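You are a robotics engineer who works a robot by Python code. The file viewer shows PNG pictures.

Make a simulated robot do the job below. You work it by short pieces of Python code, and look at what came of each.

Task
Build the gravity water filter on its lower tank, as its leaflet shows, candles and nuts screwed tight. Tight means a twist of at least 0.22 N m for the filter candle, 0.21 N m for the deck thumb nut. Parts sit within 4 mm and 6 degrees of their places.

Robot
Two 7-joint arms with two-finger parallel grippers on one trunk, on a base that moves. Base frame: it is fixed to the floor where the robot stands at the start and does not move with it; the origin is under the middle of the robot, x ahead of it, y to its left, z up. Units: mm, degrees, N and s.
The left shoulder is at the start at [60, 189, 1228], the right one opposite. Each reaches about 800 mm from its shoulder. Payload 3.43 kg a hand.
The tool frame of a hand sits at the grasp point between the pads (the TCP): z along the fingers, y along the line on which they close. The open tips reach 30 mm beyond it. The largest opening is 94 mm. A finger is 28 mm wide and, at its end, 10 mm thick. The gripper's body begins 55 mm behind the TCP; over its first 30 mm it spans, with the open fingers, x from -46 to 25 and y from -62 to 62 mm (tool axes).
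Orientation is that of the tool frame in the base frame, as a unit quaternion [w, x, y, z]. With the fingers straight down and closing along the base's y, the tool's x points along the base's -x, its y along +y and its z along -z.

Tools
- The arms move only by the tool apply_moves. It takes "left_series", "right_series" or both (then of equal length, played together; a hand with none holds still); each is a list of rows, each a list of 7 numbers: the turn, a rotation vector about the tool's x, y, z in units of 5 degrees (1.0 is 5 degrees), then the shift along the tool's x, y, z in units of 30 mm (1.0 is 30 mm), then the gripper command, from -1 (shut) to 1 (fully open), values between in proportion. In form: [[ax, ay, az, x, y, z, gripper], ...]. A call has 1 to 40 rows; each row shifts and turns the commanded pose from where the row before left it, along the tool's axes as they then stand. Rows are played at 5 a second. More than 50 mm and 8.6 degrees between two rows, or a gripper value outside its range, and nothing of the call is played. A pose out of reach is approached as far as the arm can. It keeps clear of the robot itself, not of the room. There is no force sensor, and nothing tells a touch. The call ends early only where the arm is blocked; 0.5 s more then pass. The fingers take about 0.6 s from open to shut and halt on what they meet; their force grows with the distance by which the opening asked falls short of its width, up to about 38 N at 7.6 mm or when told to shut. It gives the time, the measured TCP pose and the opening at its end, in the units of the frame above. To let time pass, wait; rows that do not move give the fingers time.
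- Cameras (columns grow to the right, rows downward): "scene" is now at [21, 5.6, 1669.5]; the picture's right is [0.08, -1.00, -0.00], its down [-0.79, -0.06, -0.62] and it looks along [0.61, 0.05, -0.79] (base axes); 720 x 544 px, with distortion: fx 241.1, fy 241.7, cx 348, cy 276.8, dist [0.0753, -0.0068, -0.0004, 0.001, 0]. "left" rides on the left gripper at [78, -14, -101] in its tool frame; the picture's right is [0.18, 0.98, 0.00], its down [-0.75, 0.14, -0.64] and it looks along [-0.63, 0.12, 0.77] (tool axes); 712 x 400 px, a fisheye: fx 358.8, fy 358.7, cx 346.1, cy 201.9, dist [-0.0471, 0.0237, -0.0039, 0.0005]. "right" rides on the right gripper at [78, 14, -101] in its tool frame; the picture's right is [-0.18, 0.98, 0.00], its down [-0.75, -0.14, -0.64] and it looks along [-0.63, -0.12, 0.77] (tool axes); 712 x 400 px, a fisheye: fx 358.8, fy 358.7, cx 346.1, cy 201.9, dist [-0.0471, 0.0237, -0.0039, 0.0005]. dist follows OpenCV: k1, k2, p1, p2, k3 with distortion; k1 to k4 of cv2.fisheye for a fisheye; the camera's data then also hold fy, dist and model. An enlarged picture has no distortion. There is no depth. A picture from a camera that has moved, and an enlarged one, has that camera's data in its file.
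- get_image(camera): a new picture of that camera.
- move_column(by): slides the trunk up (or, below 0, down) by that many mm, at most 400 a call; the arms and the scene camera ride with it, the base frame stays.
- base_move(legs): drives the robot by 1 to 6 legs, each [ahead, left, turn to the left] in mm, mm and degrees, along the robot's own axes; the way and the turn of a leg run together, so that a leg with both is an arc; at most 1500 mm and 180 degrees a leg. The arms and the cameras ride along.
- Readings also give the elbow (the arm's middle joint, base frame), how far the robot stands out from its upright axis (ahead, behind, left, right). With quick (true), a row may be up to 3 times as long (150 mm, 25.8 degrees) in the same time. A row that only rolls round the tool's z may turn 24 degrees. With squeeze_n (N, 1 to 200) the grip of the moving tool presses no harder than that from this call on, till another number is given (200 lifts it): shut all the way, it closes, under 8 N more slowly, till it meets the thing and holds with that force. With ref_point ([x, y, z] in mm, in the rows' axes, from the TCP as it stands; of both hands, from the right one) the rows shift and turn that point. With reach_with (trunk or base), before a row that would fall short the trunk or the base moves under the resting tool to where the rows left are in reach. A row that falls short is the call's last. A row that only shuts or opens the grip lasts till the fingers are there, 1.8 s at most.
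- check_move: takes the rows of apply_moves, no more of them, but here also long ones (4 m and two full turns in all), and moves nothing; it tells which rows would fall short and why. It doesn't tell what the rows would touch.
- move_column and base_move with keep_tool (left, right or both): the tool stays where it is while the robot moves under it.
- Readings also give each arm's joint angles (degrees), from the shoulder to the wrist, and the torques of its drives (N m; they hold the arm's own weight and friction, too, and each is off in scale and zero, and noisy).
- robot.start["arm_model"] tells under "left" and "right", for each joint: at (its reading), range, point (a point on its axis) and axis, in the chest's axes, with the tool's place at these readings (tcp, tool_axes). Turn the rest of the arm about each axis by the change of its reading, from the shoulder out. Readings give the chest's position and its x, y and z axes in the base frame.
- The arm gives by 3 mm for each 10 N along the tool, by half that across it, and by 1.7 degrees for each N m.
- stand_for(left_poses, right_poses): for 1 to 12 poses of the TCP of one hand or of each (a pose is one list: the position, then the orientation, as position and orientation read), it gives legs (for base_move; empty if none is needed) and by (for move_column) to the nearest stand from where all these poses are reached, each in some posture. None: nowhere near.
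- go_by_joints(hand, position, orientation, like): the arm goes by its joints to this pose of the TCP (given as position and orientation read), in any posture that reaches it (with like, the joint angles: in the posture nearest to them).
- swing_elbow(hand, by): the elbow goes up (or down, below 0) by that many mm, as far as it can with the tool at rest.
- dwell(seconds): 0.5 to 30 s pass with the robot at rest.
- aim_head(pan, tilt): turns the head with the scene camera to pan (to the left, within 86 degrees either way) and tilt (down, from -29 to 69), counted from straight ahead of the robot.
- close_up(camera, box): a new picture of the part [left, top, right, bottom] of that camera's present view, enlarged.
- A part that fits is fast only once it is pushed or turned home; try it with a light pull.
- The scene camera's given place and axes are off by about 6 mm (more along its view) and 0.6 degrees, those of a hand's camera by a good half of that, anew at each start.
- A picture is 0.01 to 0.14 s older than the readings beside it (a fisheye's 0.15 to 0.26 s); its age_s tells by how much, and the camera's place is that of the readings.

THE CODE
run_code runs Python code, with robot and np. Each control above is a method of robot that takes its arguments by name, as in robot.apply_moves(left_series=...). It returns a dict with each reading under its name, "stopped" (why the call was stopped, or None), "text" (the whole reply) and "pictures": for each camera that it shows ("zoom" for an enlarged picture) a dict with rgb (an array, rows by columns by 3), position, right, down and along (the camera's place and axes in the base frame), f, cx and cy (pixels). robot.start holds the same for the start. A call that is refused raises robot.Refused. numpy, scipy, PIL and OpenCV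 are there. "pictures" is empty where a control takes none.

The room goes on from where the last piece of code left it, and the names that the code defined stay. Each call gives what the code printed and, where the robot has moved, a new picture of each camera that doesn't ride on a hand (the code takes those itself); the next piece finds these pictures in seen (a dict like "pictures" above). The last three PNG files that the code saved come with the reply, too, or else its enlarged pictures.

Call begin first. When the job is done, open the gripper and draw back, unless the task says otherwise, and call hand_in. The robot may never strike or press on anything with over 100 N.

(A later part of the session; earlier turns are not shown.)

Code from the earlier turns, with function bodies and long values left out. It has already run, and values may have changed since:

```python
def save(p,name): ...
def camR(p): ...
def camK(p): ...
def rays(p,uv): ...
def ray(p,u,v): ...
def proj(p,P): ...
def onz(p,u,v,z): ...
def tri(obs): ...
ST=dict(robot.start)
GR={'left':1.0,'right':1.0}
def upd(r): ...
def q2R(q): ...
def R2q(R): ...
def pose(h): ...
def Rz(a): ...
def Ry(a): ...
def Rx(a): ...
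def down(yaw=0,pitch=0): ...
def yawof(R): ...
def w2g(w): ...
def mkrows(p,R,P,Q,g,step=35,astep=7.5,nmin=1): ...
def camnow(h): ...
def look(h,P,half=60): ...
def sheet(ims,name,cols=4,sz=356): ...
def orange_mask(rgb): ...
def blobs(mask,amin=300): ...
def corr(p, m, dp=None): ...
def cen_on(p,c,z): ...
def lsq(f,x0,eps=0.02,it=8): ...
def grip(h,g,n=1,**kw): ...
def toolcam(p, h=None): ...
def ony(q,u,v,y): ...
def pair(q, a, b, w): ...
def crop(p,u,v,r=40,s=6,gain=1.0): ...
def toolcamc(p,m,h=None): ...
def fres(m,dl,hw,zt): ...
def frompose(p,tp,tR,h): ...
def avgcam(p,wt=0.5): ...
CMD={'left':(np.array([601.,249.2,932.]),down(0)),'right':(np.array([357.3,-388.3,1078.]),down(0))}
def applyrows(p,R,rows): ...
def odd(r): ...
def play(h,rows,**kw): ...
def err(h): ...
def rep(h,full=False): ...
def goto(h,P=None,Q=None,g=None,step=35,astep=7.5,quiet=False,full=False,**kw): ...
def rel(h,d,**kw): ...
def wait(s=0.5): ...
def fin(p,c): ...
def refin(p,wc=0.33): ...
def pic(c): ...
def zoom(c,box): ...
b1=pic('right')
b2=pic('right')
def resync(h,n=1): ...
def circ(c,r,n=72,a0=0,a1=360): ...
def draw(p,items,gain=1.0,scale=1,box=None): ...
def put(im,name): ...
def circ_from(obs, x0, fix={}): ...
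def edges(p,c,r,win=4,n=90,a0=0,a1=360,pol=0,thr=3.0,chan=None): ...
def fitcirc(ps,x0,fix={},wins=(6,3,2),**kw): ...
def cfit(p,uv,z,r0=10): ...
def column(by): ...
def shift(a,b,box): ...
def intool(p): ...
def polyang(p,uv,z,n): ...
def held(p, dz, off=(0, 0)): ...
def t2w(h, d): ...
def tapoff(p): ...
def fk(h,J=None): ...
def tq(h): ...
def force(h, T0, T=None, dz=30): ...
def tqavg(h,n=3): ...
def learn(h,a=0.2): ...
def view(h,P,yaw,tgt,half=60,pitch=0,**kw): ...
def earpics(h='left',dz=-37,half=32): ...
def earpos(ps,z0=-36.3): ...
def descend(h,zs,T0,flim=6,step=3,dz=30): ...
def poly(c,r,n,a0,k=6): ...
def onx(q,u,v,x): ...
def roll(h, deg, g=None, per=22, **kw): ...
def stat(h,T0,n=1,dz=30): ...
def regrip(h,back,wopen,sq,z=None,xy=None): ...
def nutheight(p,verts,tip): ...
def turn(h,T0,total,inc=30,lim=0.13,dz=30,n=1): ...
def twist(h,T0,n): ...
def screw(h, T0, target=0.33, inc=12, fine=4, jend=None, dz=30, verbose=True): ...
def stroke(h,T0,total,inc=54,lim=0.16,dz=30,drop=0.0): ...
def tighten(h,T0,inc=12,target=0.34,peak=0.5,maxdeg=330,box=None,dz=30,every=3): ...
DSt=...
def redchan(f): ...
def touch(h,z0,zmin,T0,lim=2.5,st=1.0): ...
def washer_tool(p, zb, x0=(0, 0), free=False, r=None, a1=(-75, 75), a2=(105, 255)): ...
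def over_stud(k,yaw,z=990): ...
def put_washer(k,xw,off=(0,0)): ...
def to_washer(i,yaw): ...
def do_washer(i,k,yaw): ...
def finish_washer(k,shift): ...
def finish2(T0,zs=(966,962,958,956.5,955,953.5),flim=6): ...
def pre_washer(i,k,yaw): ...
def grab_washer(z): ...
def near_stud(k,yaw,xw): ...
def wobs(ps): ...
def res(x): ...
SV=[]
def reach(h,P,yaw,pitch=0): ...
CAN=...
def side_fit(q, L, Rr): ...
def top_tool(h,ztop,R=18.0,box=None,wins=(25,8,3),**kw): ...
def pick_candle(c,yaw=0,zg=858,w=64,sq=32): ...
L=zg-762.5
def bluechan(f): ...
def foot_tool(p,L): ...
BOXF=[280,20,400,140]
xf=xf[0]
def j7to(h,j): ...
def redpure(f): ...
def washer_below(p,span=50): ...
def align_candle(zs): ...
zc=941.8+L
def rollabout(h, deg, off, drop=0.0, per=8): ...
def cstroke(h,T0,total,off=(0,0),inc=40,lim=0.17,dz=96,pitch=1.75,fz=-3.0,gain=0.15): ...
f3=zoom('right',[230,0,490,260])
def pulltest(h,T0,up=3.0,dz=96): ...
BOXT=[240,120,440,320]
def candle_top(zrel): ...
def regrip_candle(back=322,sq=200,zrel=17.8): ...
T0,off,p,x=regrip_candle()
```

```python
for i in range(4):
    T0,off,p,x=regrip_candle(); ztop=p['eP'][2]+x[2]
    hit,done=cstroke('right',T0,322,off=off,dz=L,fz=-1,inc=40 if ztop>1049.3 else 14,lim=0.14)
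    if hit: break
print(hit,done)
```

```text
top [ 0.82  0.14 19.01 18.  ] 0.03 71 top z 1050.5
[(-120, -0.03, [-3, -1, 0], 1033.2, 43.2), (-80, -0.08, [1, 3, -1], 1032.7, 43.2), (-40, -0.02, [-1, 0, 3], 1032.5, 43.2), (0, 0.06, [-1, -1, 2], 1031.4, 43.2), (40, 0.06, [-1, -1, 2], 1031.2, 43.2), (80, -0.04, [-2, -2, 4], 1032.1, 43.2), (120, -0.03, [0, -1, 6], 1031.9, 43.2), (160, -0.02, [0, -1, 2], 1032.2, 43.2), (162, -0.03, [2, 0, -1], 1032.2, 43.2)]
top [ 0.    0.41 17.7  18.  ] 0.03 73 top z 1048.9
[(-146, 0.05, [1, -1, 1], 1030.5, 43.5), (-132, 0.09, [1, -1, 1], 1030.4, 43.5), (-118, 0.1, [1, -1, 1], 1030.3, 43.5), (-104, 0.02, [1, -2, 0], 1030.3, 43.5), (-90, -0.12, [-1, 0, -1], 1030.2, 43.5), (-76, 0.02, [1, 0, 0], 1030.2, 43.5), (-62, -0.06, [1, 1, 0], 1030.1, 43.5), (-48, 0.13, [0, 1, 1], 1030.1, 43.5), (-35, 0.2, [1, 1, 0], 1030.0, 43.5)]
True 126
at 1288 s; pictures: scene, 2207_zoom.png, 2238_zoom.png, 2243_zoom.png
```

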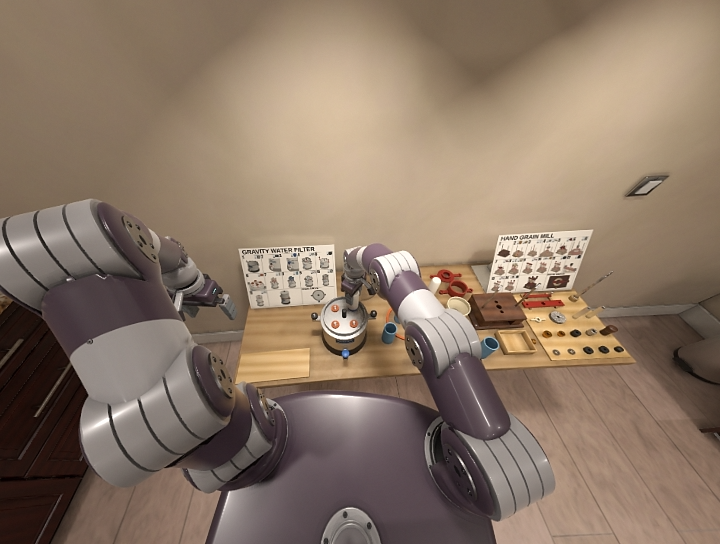

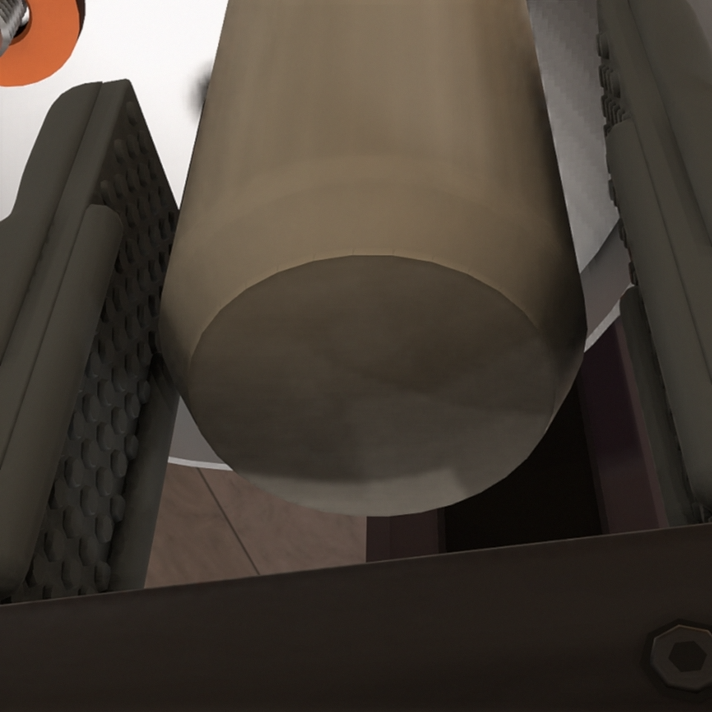

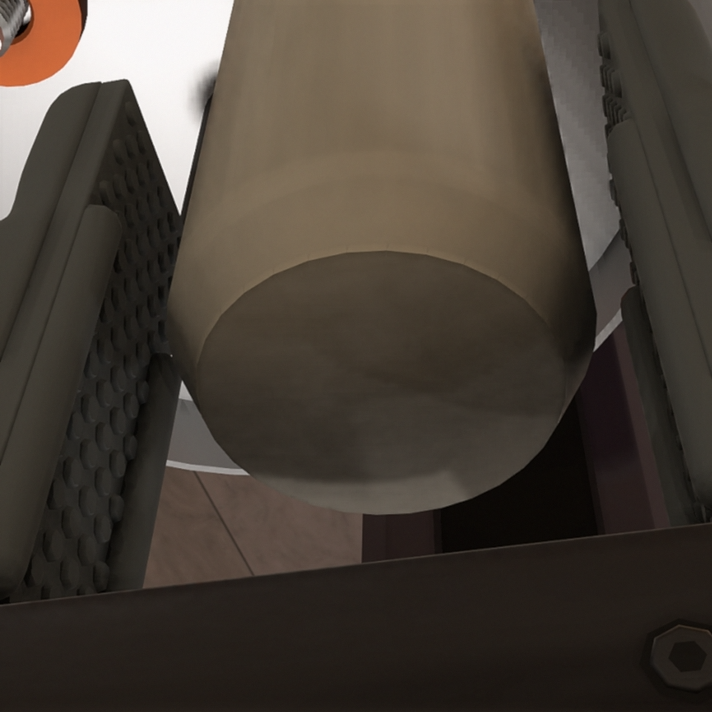

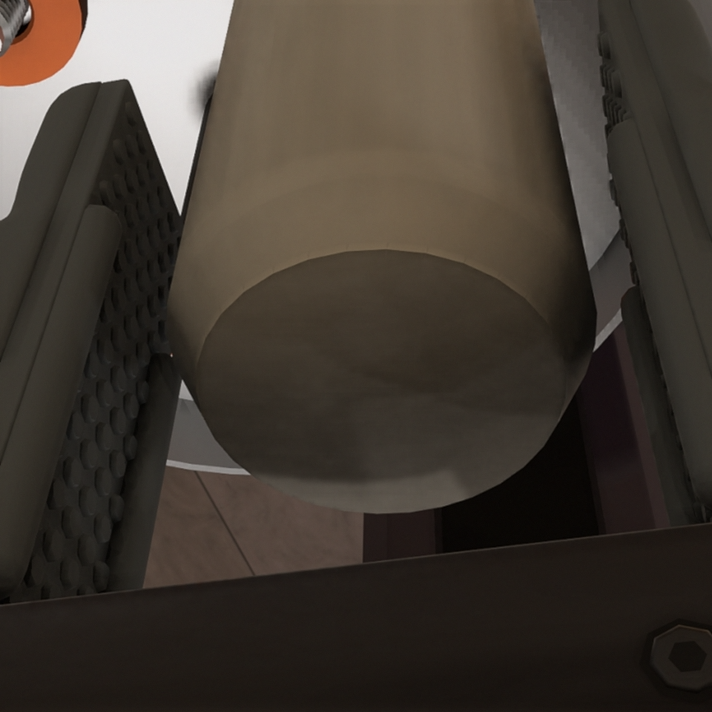

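```python
def tighten2(h,T0,inc=6,target=0.34,maxdeg=200,dz=96,n=4):
    sg=1 if h=='left' else -1; log=[]; done=0; ok=False; t=0.2
    while done<maxdeg and sg*ST[h+'_joint angles'][6]+166>inc*2:
        d=inc if t>0.1 else 2*inc
        r=roll(h,-d,per=12); done+=d; a=-sg*(tq(h)-T0)[6]
        T=tqavg(h,n if a>0.12 else 1); t=-sg*(T-T0)[6]; F=force(h,T0,T,dz)
        log.append((round(ST[h+'_joint angles'][6]),round(float(a),2),round(float(t),2),F.round().astype(int).tolist(),round(float(pose(h)[0][2]),1),ST[h+'_gripper_width']))
        ok=(t>=target and a>0.2) or (a>=0.5 and t>0.24)
        if ok or r['bad'] or np.abs(F).max()>14: break
    print(log); return ok
print(tighten2('right',T0,maxdeg=90)); save(zoom('right',[230,0,490,260]),'a.png')
```

```text
[(-28, 0.5, 0.09, [1, 0, 1], 1030.0, 43.5), (-16, 0.62, 0.13, [0, 0, 0], 1030.0, 43.5), (-10, 0.5, 0.28, [0, 0, 1], 1030.0, 43.5), (-4, 0.5, 0.24, [0, 0, 0], 1030.0, 43.5), (2, 0.84, 0.35, [0, 0, 1], 1030.0, 43.5)]
True
at 1302 s; pictures: scene, a.png
```

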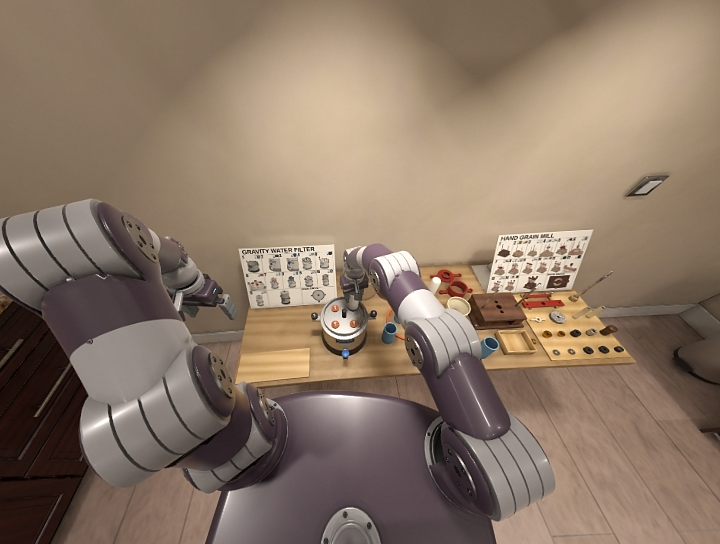

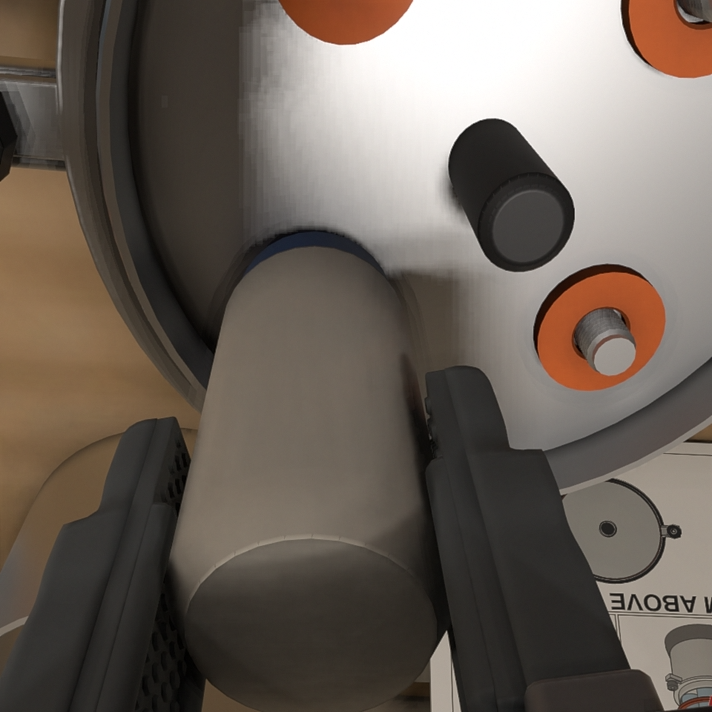

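```python
def release_up(z=1110):
    roll('right',1.0); grip('right',w2g(56)); wait(0.5)
    P=CMD['right'][0].copy(); P[2]=z; goto('right',P,step=15,quiet=True); wait(); print(learn('right',0.6))
release_up()
def fetch_candle(c,via=None,yaw=0):
    global L,xf
    goto('right',[c[0],c[1],CMD['right'][0][2]],down(yaw),quiet=True); learn('right')
    a,b,zg=pick_candle(c,yaw); L=zg-762.5
    assert 42<ST['right_gripper_width']<45
    f1=zoom('right',BOXF); xf,m,n=foot_tool(f1,L); print('foot',xf,m,n,'L',L); assert m<0.25
    return draw(intool(b),[circ(xf,21),circ([0,0,876.3-zg],18)],gain=1.3)
def seat_candle(k,path,zt=1100):
    S=DSt[k]
    P=CMD['right'][0].copy(); P[2]=zt; goto('right',P,quiet=True); learn('right')
    for w in path: r=goto('right',[*w,zt],quiet=True); assert not r['bad']
    r=goto('right',[*S[:2],zt],quiet=True); assert not r['bad']; wait(); print(learn('right',0.5))
    j7to('right',-160); print(learn('right',0.4))
    P=np.r_[S[:2],941.8+L+35]-t2w('right',[xf[0],xf[1],0]); goto('right',P,step=10,quiet=True); wait(); print(learn('right',0.3))
    p=align_candle([941.8+L+22,941.8+L+14,941.8+L+3]); 
    T0=tqavg('right',3); zc=941.8+L
    descend('right',zc+np.array([1,-0.5,-2,-3.5,-5,-6.5]),T0,flim=3.5,dz=L)
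    print('foot at',pose('right')[0][2]-L)
    return T0,draw(p,[],gain=1.3)
im1=fetch_candle(CAN[1])
T0,im2=seat_candle(1,[(625,-100)])
sheet([im1,im2],'a.png',2,600)
```

```text
[-0.46 -0.61  2.46]
top [  1.88   0.81 -47.73  18.  ] [  1.3    1.09 -46.66  18.  ] 0.56 45
Traceback (most recent call last):
  File "code91", line 25, in <module>
    im1=fetch_candle(CAN[1])
  File "code91", line 9, in fetch_candle
    a,b,zg=pick_candle(c,yaw); L=zg-762.5
           ~~~~~~~~~~~^^^^^^^
  File "code84", line 13, in pick_candle
    assert m<0.2 and np.hypot(*x[:2])<6
           ^^^^^^^^^^^^^^^^^^^^^^^^^^^^
AssertionError
at 1311 s; pictures: scene, 2303_zoom.png
```

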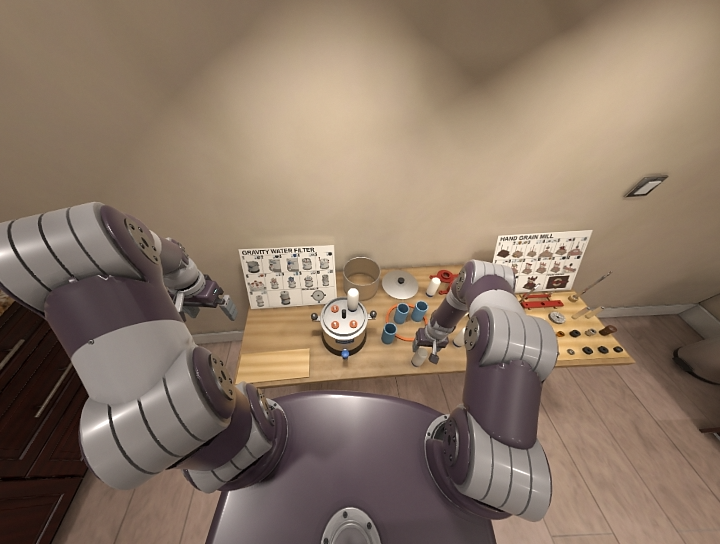

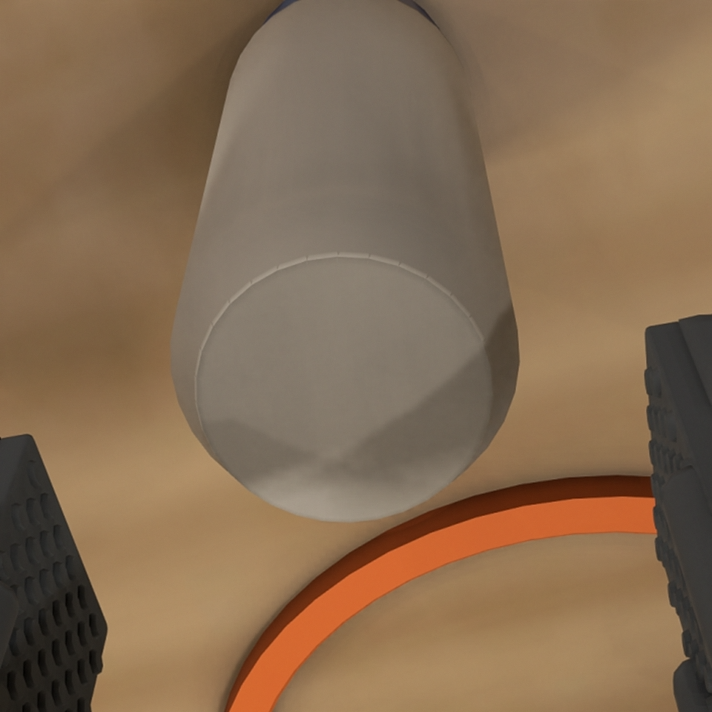

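```python
def top_c():
    return top_tool('right',876.3,a0=-65,a1=45,chan=bluechan,pol=-1,thr=1.5)
def pick_candle(c,yaw=0,zg=858,w=64,sq=32):
    goto('right',[c[0],c[1],925],down(yaw),g=w2g(w),quiet=True); wait(); learn('right',0.4)
    for zz in (895,884):
        x,x2,m,n,p=top_c(); print('top',x,x2,m,n)
        assert m<0.25 and n>50 and np.hypot(*x[:2])<6
        P=CMD['right'][0]+t2w('right',[x[0],x[1],0]); P[2]=zz; goto('right',P,step=12,quiet=True); wait()
    x,x2,m,n,p=top_c(); print('top',x,x2,m,n)
    if not(m<0.25 and n>40 and np.hypot(*x[:2])<3): x=np.zeros(4)
    P=CMD['right'][0]+t2w('right',[x[0]*0.6,x[1]*0.6,0]); P[2]=zg; goto('right',P,step=10,quiet=True); T0=tqavg('right',2)
    a=zoom('right',[230,0,490,260])
    grip('right',-1,squeeze_n=sq); wait(0.5); zg_=(pose('right')[0][2]+CMD['right'][0][2])/2
    rel('right',[0,0,30],step=8,quiet=True); T=tqavg('right',2); print('weight',force('right',T0,T))
    b=zoom('right',[230,0,490,260])
    return a,b,zg_
im1=fetch_candle(CAN[1])
T0,im2=seat_candle(1,[(625,-100)])
sheet([im1,im2],'a.png',2,600)
```

```text
top [ -0.2    0.42 -47.48  18.  ] [-13.06   2.89 -28.64  18.  ] 0.32 85
Traceback (most recent call last):
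  File "code92", line 18, in <module>
    im1=fetch_candle(CAN[1])
  File "code91", line 9, in fetch_candle
    a,b,zg=pick_candle(c,yaw); L=zg-762.5
           ~~~~~~~~~~~^^^^^^^
  File "code92", line 8, in pick_candle
    assert m<0.25 and n>50 and np.hypot(*x[:2])<6
           ^^^^^^^^^^^^^^^^^^^^^^^^^^^^^^^^^^^^^^
AssertionError
at 1312 s; pictures: scene, 2310_zoom.png
```

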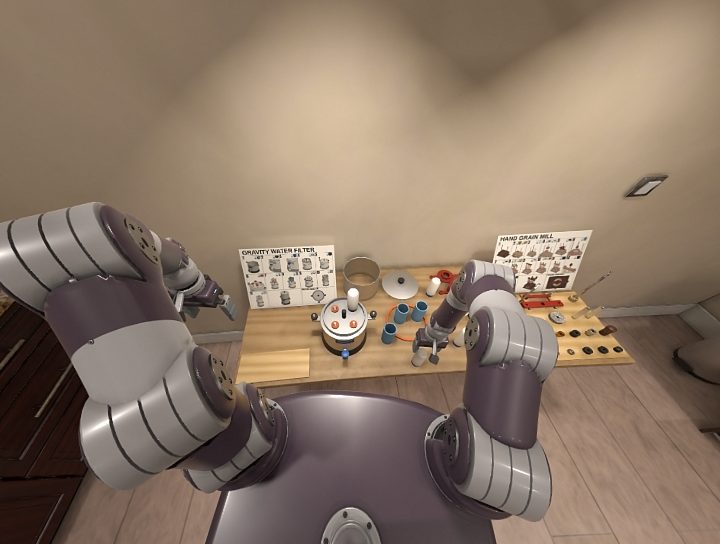

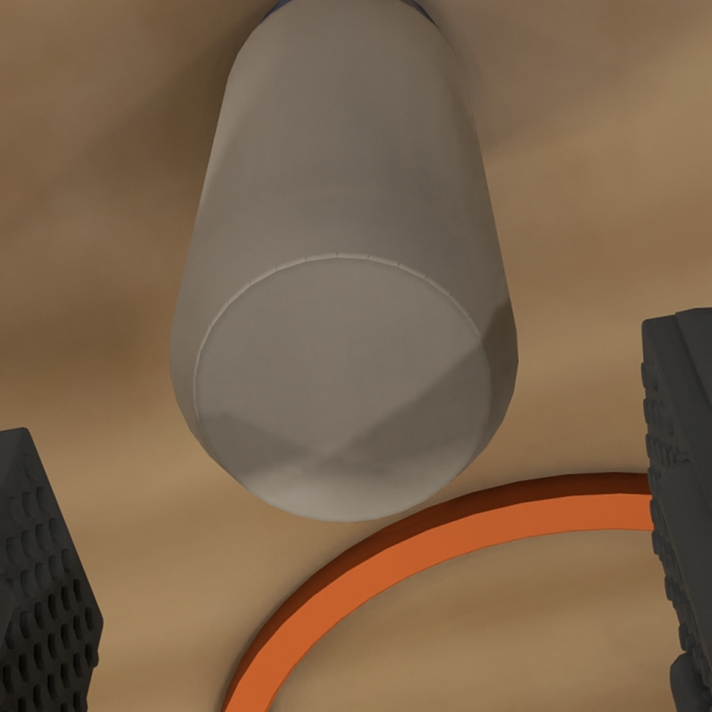

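```python
def foot_now(wide=False):
    P=CMD['right'][0]; p=look('right',P*[1,1,0]+[0,0,762.5]+t2w('right',[-15,0,0]),60); z=762.5-p['eP'][2]
    return (*fitcirc([intool(p)],[0,0,z,21],{2:z,3:21.0},wins=(45,14,6,3) if wide else (20,6,3),a0=135,a1=205,pol=-1,chan=bluechan,n=60,thr=6),p)
def pick_candle(c,yaw=0,zg=858,w=64,sq=32):
    goto('right',[c[0],c[1],925],down(yaw),g=w2g(w),quiet=True); wait(); learn('right',0.4)
    for i,zz in enumerate((895,875,zg)):
        x,m,n,p=foot_now(i==0); print('foot',x,m,n)
        assert m<0.25 and n>35 and np.hypot(*x[:2])<7
        g=1 if i<2 else 0.6
        P=CMD['right'][0]+t2w('right',[g*x[0],g*x[1],0]); P[2]=zz; goto('right',P,step=12,quiet=True); wait()
    T0=tqavg('right',2)
    a=zoom('right',[230,0,490,260])
    grip('right',-1,squeeze_n=sq); wait(0.5); zg_=(pose('right')[0][2]+CMD['right'][0][2])/2
    rel('right',[0,0,30],step=8,quiet=True); T=tqavg('right',2); print('weight',force('right',T0,T))
    b=zoom('right',[230,0,490,260])
    return a,b,zg_
im1=fetch_candle(CAN[1])
T0,im2=seat_candle(1,[(625,-100)])
sheet([im1,im2],'a.png',2,600)
```

```text
foot [  -0.78   -0.22 -161.96   21.  ] 0.1 62
foot [  -0.8    -0.7  -133.41   21.  ] 0.08 62
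foot [   0.42    0.25 -113.45   21.  ] 0.06 62
weight [ 0.24 -0.01  2.52]
foot [  0.21   0.34 -95.5   21.  ] 0.13 59 L 95.50000000000023
[1.28 1.75 0.59]
[-0.48  0.69  0.54]
[-0.75 -1.26  1.92]
washer [  -1.47    0.17 -141.58   16.06] 0.03 52 d [-1.69 -0.17]
washer [   1.56    0.76 -127.96   16.06] 0.03 48 d [1.35 0.41]
washer [   0.39    0.72 -119.53   16.06] 0.02 35 d [0.17 0.38]
z 1038.3 F [-0.1  0.2 -0.1] T7 -0.02 err [ 0.3  0.2 -0.3] [0.  0.  0.3] w 43.4
z 1036.8 F [-0.1 -1.3 -0.9] T7 -0.02 err [0.3 1.4 0.1] [0.1 0.1 0.4] w 43.4
z 1035.3 F [ 1.4 -0.8 -1.2] T7 -0.03 err [0.5 1.  1.5] [-0.   0.2  0.4] w 43.4
z 1033.8 F [ 1.4 -1.3 -5.2] T7 -0.02 err [0.5 1.  3. ] [-0.   0.2  0.4] w 43.4
foot at 941.2999999999997
at 1344 s; pictures: scene, a.png
```

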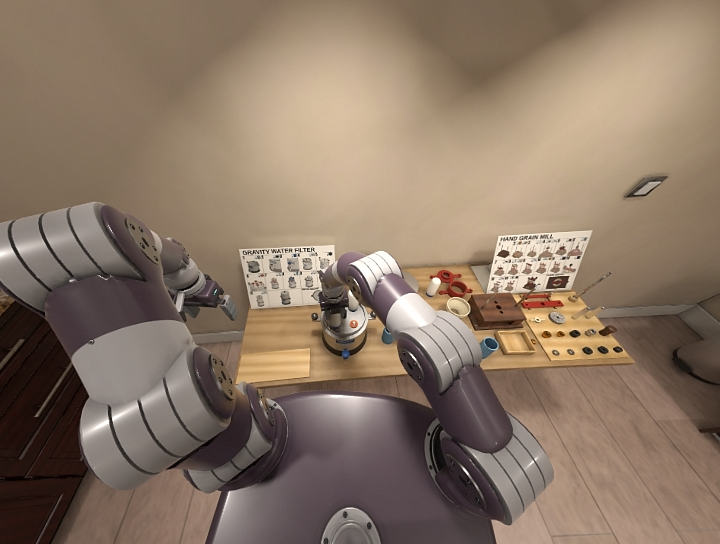

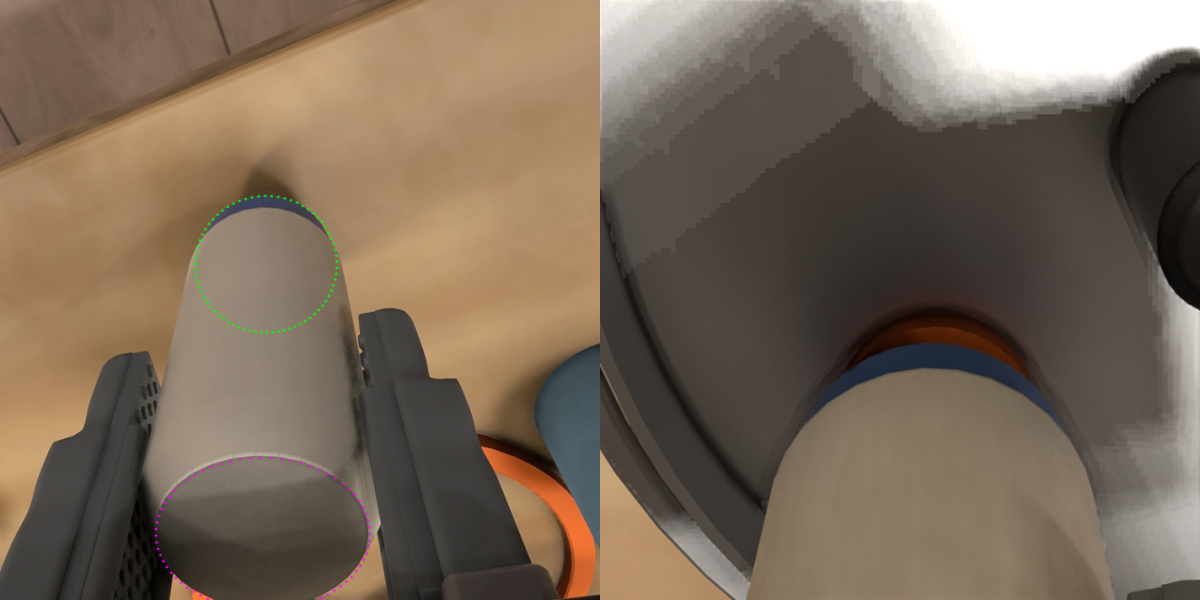

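```python
hit,done=cstroke('right',T0,322,off=xf[:2],dz=L,fz=-4)
held_=pulltest('right',T0,up=3.5,dz=L); print(held_)
f3=zoom('right',[230,0,490,260]); put(draw(intool(f3),[circ(xf,21)],gain=1.3),'a.png')
```

```text
[(-120, 0.02, [1, 0, -6], 1036.6, 43.4), (-80, 0.01, [1, -1, -6], 1036.4, 43.4), (-40, 0.04, [1, -2, -6], 1033.9, 43.4), (0, -0.01, [0, -1, -3], 1033.8, 43.4), (40, 0.02, [0, -1, -3], 1033.6, 43.4), (80, 0.03, [1, -2, -3], 1033.4, 43.4), (120, 0.0, [2, -2, -3], 1034.2, 43.4), (160, 0.0, [0, 0, -4], 1034.0, 43.4), (162, 0.05, [0, 0, -4], 1034.0, 43.4)]
pull [-1.3 -3.   9.5] rose 0.0
True
at 1362 s; pictures: scene, a.png
```

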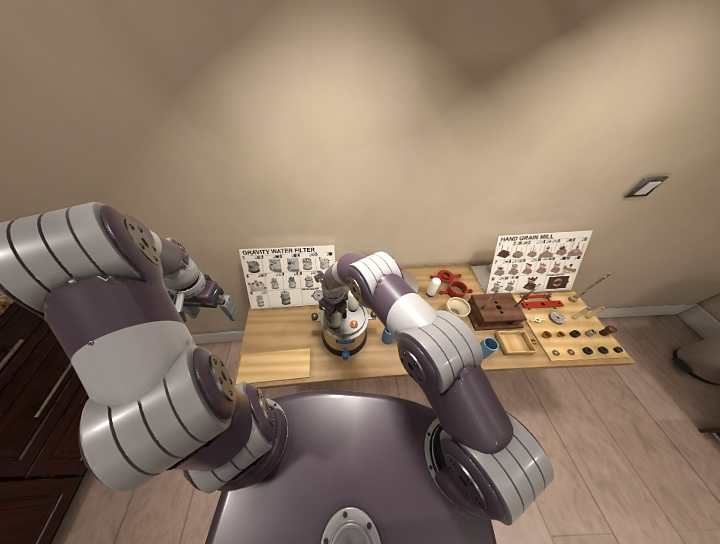

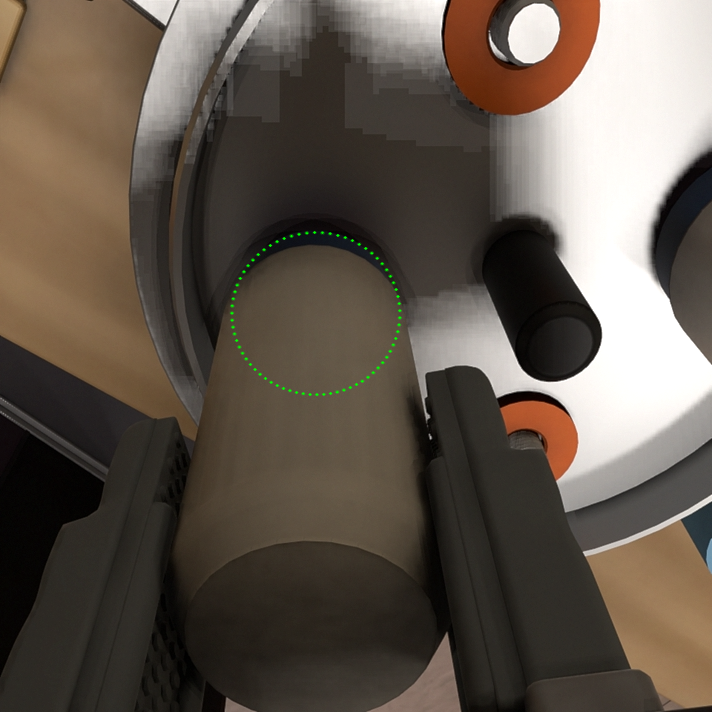

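```python
def regrip_candle(back=322,sq=200,zrel=17.8):
    h='right'; grip(h,w2g(56)); roll(h,back); wait(0.5); learn(h,0.5)
    try: x,m,n,p=candle_top(zrel)
    except Exception as e: x,m,n,p=np.array([0,0,zrel,18]),9,0,zoom('right',BOXT)
    ok=m<0.12 and n>40 and np.hypot(*x[:2])<4 and abs(x[2]-zrel)<5
    print('top',x,m,n,'top z %.1f'%(p['eP'][2]+x[2]),ok)
    if ok: rel(h,t2w(h,[x[0]*0.7,x[1]*0.7,x[2]-17.8]),quiet=True)
    T=tqavg(h,5); off=(0,0)
    if ok:
        x2,m,n,p2=candle_top(17.8)
        if m<0.12 and np.hypot(*x2[:2])<3: off=(x2[0],0)
    grip(h,-1,squeeze_n=sq); wait(0.5)
    return T,off,p['eP'][2]+x[2]
def final_turn(T0,off,total=322,dz=96):
    h='right'; log=[]; done=0; peaks=[]; ok=False; inc=10
    while done+inc<=total:
        r=rollabout(h,-inc,off,1.75*inc/360,per=6); done+=inc; a=(tq(h)-T0)[6]
        T=tqavg(h,4 if a>0.15 else 1); t=(T-T0)[6]; F=force(h,T0,T,dz)
        log.append((round(ST[h+'_joint angles'][6]),round(float(a),2),round(float(t),2),F.round().astype(int).tolist()))
        if a>0.4: peaks.append(a)
        inc=6 if a>0.2 else 10
        ok=(t>=0.3 and a>0.3) or (len(peaks)>=3 and t>0.2) or a>0.75
        if ok or r['bad'] or np.abs(F).max()>14: break
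        c=np.r_[-0.15*F[:2]*(np.hypot(*F[:2])>3),-0.15*F[2]*(abs(F[2])>4)]
        if np.abs(c).max()>0: rel(h,np.clip(c,-0.8,0.8),quiet=True)
    print(log); return ok
def screw_candle():
    T0,off,zt=regrip_candle(); hit,done=cstroke('right',T0,322,off=off,dz=L,fz=-1,lim=0.2)
    if hit: return final_turn(T0,off,322-done)
    T0,off,zt=regrip_candle(); hit,done=cstroke('right',T0,200,off=off,dz=L,fz=-1,lim=0.2)
    if final_turn(T0,off,322-done): return True
    for i in range(2):
        T0,off,zt=regrip_candle(back=ST['right_joint angles'][6]+160)
        if final_turn(T0,off): return True
    return False
print(screw_candle()); print(pose('right')[0]); save(zoom('right',[230,0,490,260]),'a.png')
```

```text
top [ 0.05  0.08 17.28 18.  ] 0.03 72 top z 1051.9 True
[(-120, 0.0, [-2, 0, 0], 1032.8, 43.3), (-80, -0.02, [0, -1, 9], 1033.9, 43.3), (-40, -0.01, [1, 0, 9], 1033.7, 43.3), (0, 0.06, [2, 0, 5], 1031.8, 43.3), (40, -0.01, [0, -1, 1], 1031.6, 43.3), (79, 0.04, [1, -2, 0], 1032.1, 43.3), (120, -0.0, [2, -1, -2], 1031.9, 43.3), (160, -0.06, [0, -2, 3], 1032.2, 43.3), (162, -0.01, [-1, 0, -5], 1032.2, 43.3)]
top [ 0.11 -0.62 19.36 18.  ] 0.03 71 top z 1050.0 True
[(-120, -0.09, [0, 1, 5], 1033.4, 42.6), (-80, -0.01, [-2, -1, 4], 1033.2, 42.9), (-40, -0.03, [-2, -1, 2], 1033.0, 43.1), (0, 0.03, [-2, -1, 0], 1032.8, 43.0), (39, -0.01, [-3, 0, -1], 1032.6, 43.0)]
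[(49, 0.06, 0.07, [-1, 0, -5]), (59, -0.02, 0.11, [3, 0, 6]), (69, -0.12, 0.15, [1, -3, -4]), (79, -0.19, 0.14, [1, -3, -4]), (89, 0.17, 0.0, [-4, -3, -1]), (99, 0.16, 0.01, [-4, -1, -1]), (109, -0.17, 0.06, [-3, -2, 0]), (120, -0.15, -0.1, [1, -1, 0]), (129, 0.08, 0.1, [1, 1, 3]), (140, -0.12, 0.01, [3, 1, 1]), (149, 0.09, 0.08, [0, 2, 0]), (160, 0.0, 0.04, [0, 1, 4])]
top [ 0.84  1.67 17.38 18.  ] 0.03 72 top z 1048.6 True
[(-150, 0.03, 0.05, [2, -1, 0]), (-140, 0.06, 0.04, [2, -3, 0]), (-130, -0.11, -0.1, [-4, -1, 2]), (-120, -0.02, -0.1, [-1, 0, 4]), (-110, 0.07, -0.04, [0, 2, 0]), (-100, 0.0, -0.11, [-2, 0, 4]), (-90, -0.05, 0.12, [3, -2, -6]), (-80, 0.13, 0.12, [0, 1, 0]), (-70, 0.15, -0.01, [-2, 0, -1]), (-60, 0.19, 0.01, [-3, -1, 3]), (-50, 0.24, 0.0, [-3, -1, 3]), (-44, 0.22, 0.02, [-3, 0, 3]), (-38, 0.35, 0.03, [-3, 0, 3]), (-32, 0.35, 0.05, [-3, 0, -1]), (-26, 0.45, 0.34, [-1, -3, -2])]
True
[ 628.5   89.6 1029.4]
at 1473 s; pictures: scene, a.png
```

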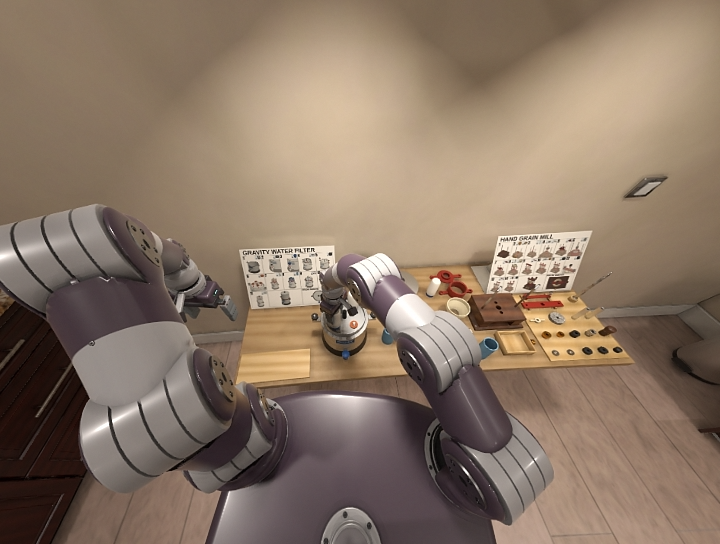

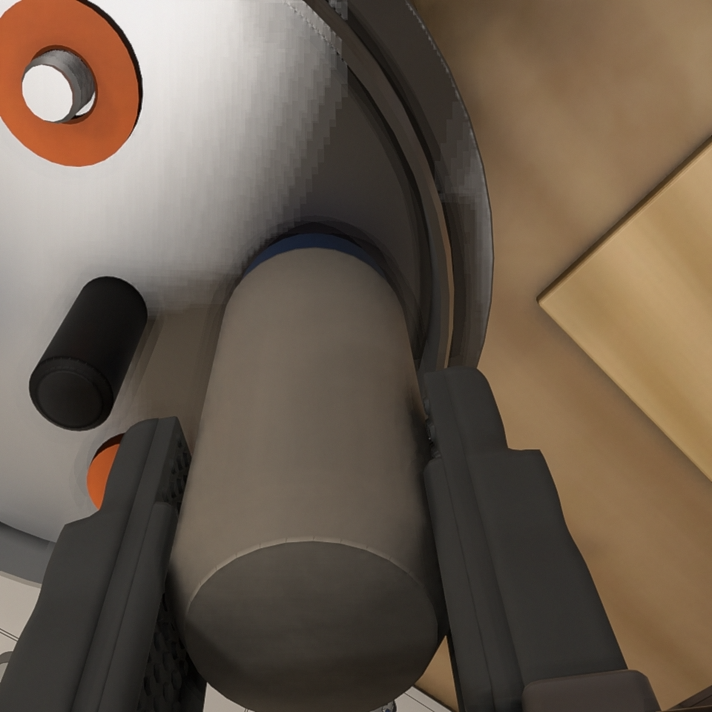

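```python
def extra(n=2,d=5):
    for i in range(n):
        roll('right',-d); a=tq('right')[6]; t=tqavg('right',3)[6]; print('extra',round(ST['right_joint angles'][6]),a,round(t,2))
extra()
release_up()
im1=fetch_candle(CAN[2])
T0,im2=seat_candle(2,[(630,-120)])
sheet([im1,im2],'a.png',2,600)
```

```text
extra -21 0.45 0.17
extra -17 0.52 0.2
[-2.53 -1.86  1.99]
foot [   1.16    0.1  -163.55   21.  ] 0.06 62
foot [   0.61    0.67 -133.06   21.  ] 0.06 62
foot [   0.88    0.34 -113.3    21.  ] 0.06 62
weight [-0.21  0.06  3.25]
foot [  0.96   0.05 -96.1   21.  ] 0.11 59 L 96.10000000000002
[0.78 2.62 0.89]
[-1.55 -1.25 -0.14]
[ 0.72 -1.4  -0.07]
washer [   0.7    -2.11 -140.64   16.06] 0.03 52 d [-0.26 -2.16]
washer [   1.34   -0.12 -128.41   16.06] 0.03 52 d [ 0.38 -0.17]
washer [   1.01   -0.25 -119.82   16.06] 0.03 45 d [ 0.05 -0.29]
z 1038.9 F [0.1 0.1 0.4] T7 -0.04 err [ 0.4 -0.7 -1. ] [-0.  -0.2  0.2] w 43.6
z 1037.4 F [0.4 0.3 0.3] T7 -0.04 err [ 1.2 -1.   0.6] [-0.1 -0.1  0.2] w 43.6
z 1035.9 F [2.  2.3 0.2] T7 0.01 err [-1.5 -2.5  0.4] [-0.  -0.2  0.2] w 43.6
z 1034.4 F [ 3.   2.8 -4.5] T7 -0.03 err [-1.5 -2.5  1.9] [-0.  -0.2  0.2] w 43.6
foot at 940.1999999999999
at 1519 s; pictures: scene, a.png
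```

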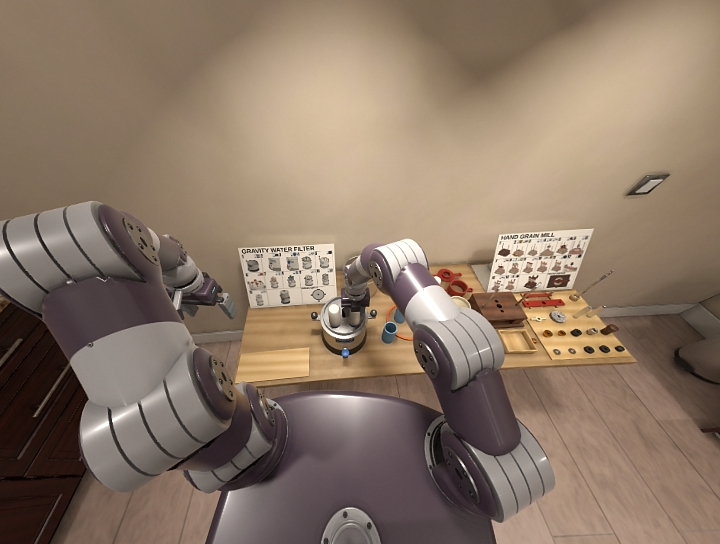

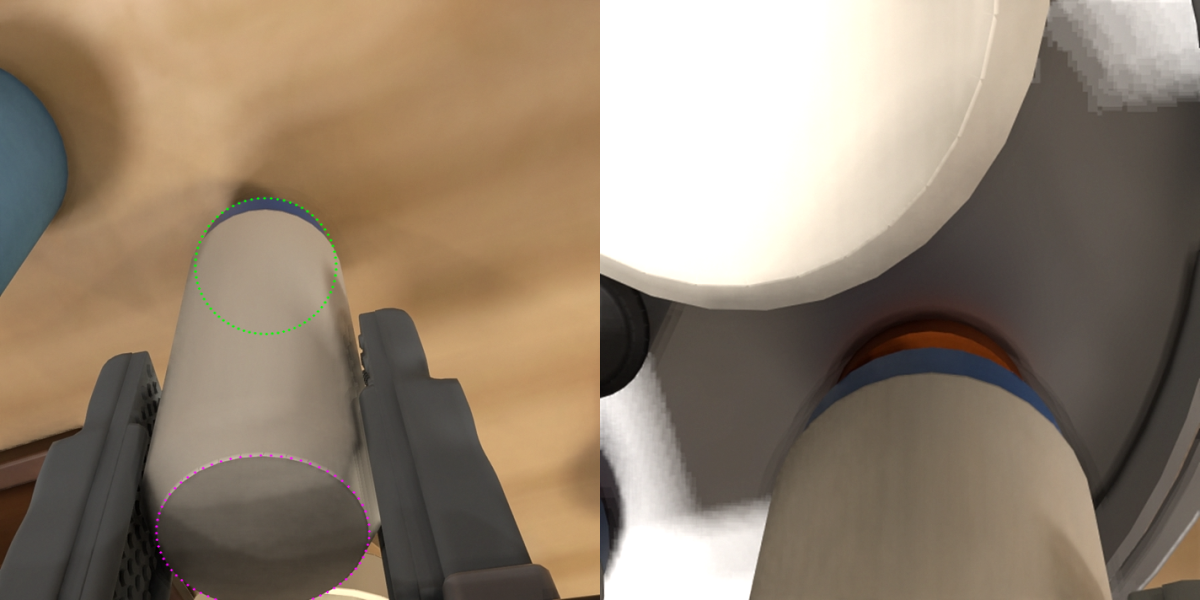

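```python
rel('right',[-0.6,-0.6,0],quiet=True)
hit,done=cstroke('right',T0,322,off=xf[:2],dz=L,fz=-4)
held_=pulltest('right',T0,up=3.0,dz=L); assert held_
print(screw_candle()); print(pose('right')[0]); save(zoom('right',[230,0,490,260]),'a.png')
```

```text
[(-120, -0.01, [1, 0, -6], 1036.0, 43.6), (-80, 0.02, [0, 2, -6], 1034.9, 43.6), (-40, 0.03, [-1, -1, -5], 1034.9, 43.6), (0, 0.02, [0, 2, -4], 1034.7, 43.6), (40, -0.06, [0, 0, -3], 1035.5, 43.6), (80, -0.04, [0, 0, -2], 1035.3, 43.6), (120, 0.0, [2, 0, 3], 1034.7, 43.5), (161, 0.04, [0, 2, -2], 1034.5, 43.5), (163, -0.04, [0, 1, -1], 1034.5, 43.5)]
pull [ 0.7 -0.6  6.8] rose 0.0
top [ 0.84  0.69 16.8  18.  ] 0.03 69 top z 1052.1 True
[(-119, 0.05, [-2, 0, -1], 1034.7, 43.2), (-80, 0.04, [-2, 2, 0], 1034.5, 43.2), (-40, -0.02, [0, -1, -1], 1034.1, 43.0), (0, -0.04, [0, -1, 4], 1033.9, 43.0), (40, -0.02, [0, -1, -1], 1034.0, 43.0), (80, -0.05, [0, 0, -1], 1033.8, 43.0), (120, 0.02, [0, 0, 0], 1032.8, 43.0), (160, -0.03, [1, 0, 0], 1032.6, 43.0), (162, -0.01, [0, -1, 3], 1032.6, 43.0)]
top [ 0.92  1.24 18.43 18.  ] 0.03 70 top z 1050.0 True
[(-120, -0.06, [-1, 0, 7], 1031.3, 42.8), (-80, -0.15, [-1, 0, 8], 1031.1, 42.9), (-40, 0.04, [0, -1, 1], 1030.9, 42.9), (0, 0.05, [0, -2, 7], 1032.1, 42.9), (40, 0.01, [1, 0, 0], 1031.9, 42.9)]
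[(49, 0.1, -0.02, [0, -1, 1]), (60, 0.09, -0.07, [1, -2, -1]), (70, 0.09, 0.07, [2, -2, -2]), (80, 0.02, 0.09, [1, -3, 1]), (90, 0.06, 0.08, [1, 1, -3]), (100, -0.13, 0.06, [-1, 0, -3]), (110, 0.12, -0.15, [-1, 0, -4]), (120, -0.12, 0.01, [0, -4, -1]), (130, -0.06, -0.05, [-3, 1, 1]), (140, 0.08, -0.08, [-1, 1, 0]), (150, -0.09, -0.02, [-3, 1, 3]), (160, -0.13, 0.08, [-3, -2, 2])]
top [-0.52  0.55 18.37 18.  ] 0.03 71 top z 1048.6 True
[(-149, 0.06, -0.07, [-3, 1, 1]), (-140, 0.08, 0.02, [-2, 0, -1]), (-129, 0.0, 0.1, [2, 2, -7]), (-120, -0.01, 0.12, [3, 0, 7]), (-110, -0.02, 0.06, [0, -1, 7]), (-99, 0.03, 0.02, [0, 1, 3]), (-89, 0.13, -0.15, [-2, 1, 4]), (-79, 0.15, 0.02, [1, 0, 1]), (-69, -0.05, -0.08, [1, 1, -5]), (-59, 0.1, -0.15, [2, 2, -2]), (-49, 0.19, -0.02, [0, 0, 1]), (-40, 0.09, 0.03, [0, 0, -3]), (-30, 0.38, 0.25, [1, -2, 0]), (-24, 0.42, -0.15, [-1, 1, -1]), (-18, 0.53, 0.17, [0, 0, -4]), (-12, 0.57, 0.17, [1, 1, -5]), (-6, 0.61, 0.1, [0, 1, 1]), (0, 0.58, 0.23, [1, 1, 0])]
True
[ 637.1   16.6 1030.9]
at 1649 s; pictures: scene, a.png
```

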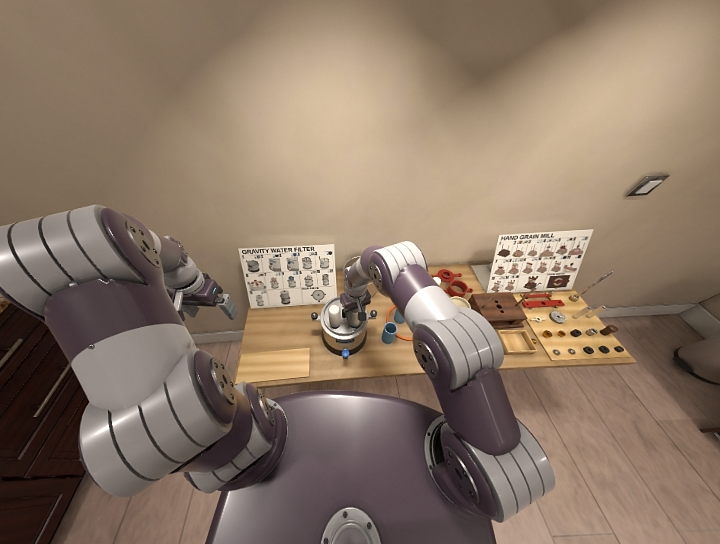

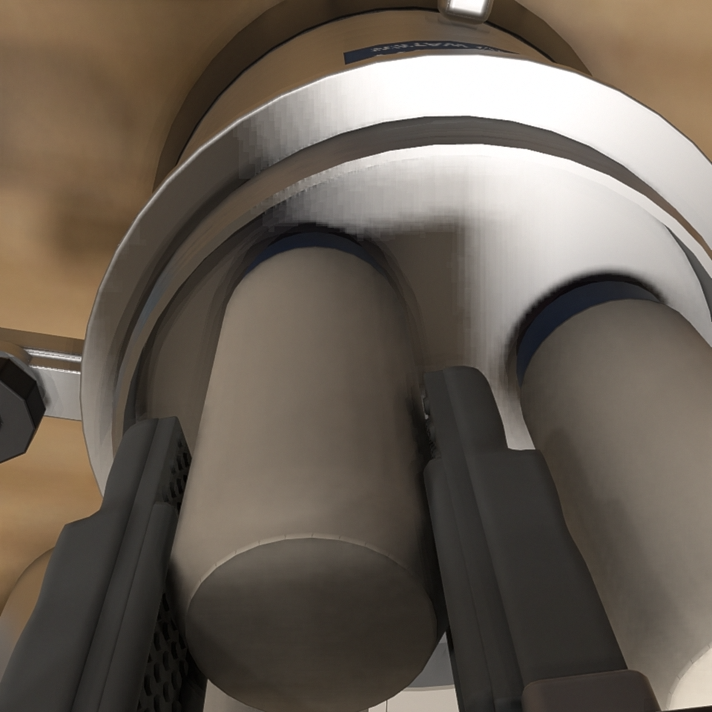

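```python
release_up(1120)
goto('right',[560,-250,1120],down(0),g=1,quiet=True)
goto('right',[440,-400,1000],down(25),quiet=True)
r=goto('right',[420,-420,860],down(30),full=True); wait(); learn('right',0.5)
u1=pic('right')
rect=np.array([[x,y,z] for x,y in [(400,-240),(400,240),(620,240),(620,-240)] for z in(0,)],float)
lines=np.concatenate([np.linspace(rect[i],rect[(i+1)%4],25) for i in range(4)])
put(draw(u1,[lines],gain=1.5,scale=2),'a.png')
```

```text
[0.07 0.16 2.68]
right t 1658.4 cmd [ 420. -420.  860.] yaw 30.0 err [-1.1 -0.7  0.5] [ 0.  -0.1 -0.1] w 93.6 T [-0.49, -18.0, -7.67, -1.49, -0.05, -0.07, -0.03] J [50.7, 67.8, 43.8, 71.6, -3.3, -3.2, -77.2]
at 1659 s; pictures: scene, a.png
```

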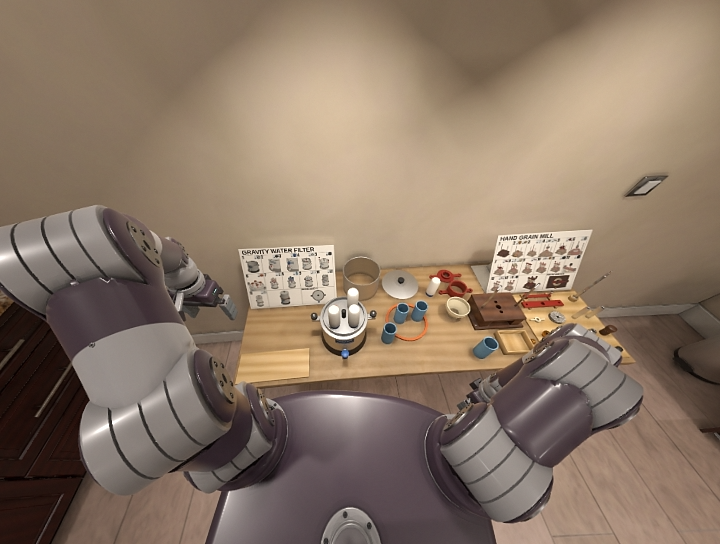

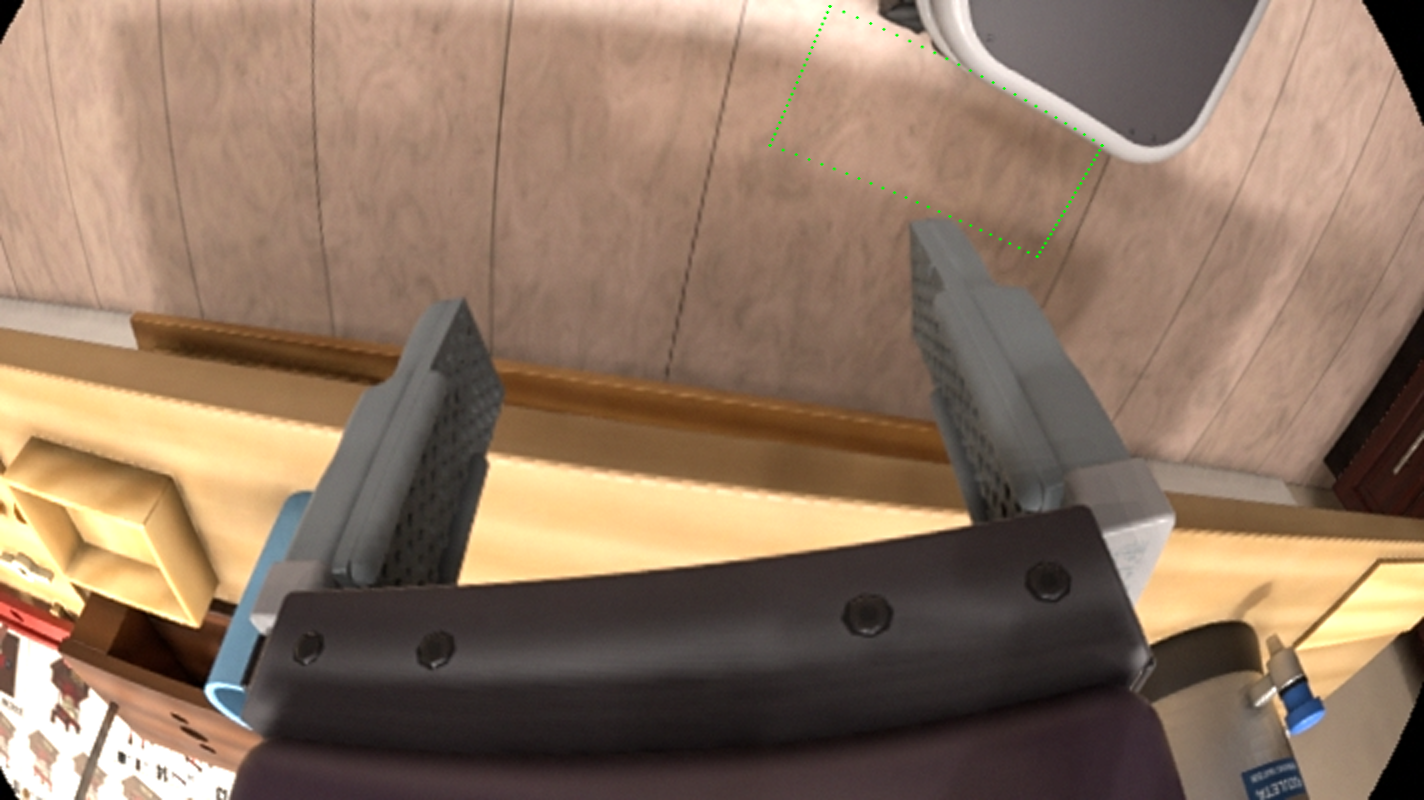

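```python
print('base top corners',[onz(b1,u,v,z).round() for u,v in [(410,60),(515,45),(515,125)] for z in (250,)])
print('column front edge',tri([(b1,520,50),(b2,503,92)]),tri([(b1,517,122),(b2,500,135)]))
print('table edge',onz(SV[0],355,170,762.5),onz(SV[0],700,30,762.5),onz(SV[2],110,50,762.5))
goto('right',[440,-400,1000],down(20),quiet=True)
goto('right',[500,-380,1120],down(0),quiet=True)
print(CMD['left'][0],ST['chest position'],ST['stands out'])
```

```text
base top corners [array([ 199., -105.,  250.]), array([-103., -123.,  250.]), array([-111.,  135.,  250.])]
column front edge (array([-100.09, -120.11,  285.95]), [1.44, 1.44]) (array([-382.81,  449.47, -352.25]), [31.94, 31.94])
table edge [ 507.43 -182.69  762.5 ] [476.27   8.8  762.5 ] [ 502.03 -101.17  762.5 ]
[ 500.44  399.34 1230.19] [168.5, 1.5, 1363.3] [388.0, 241.0, 461.0, 444.0]
at 1662 s; pictures: scene
```

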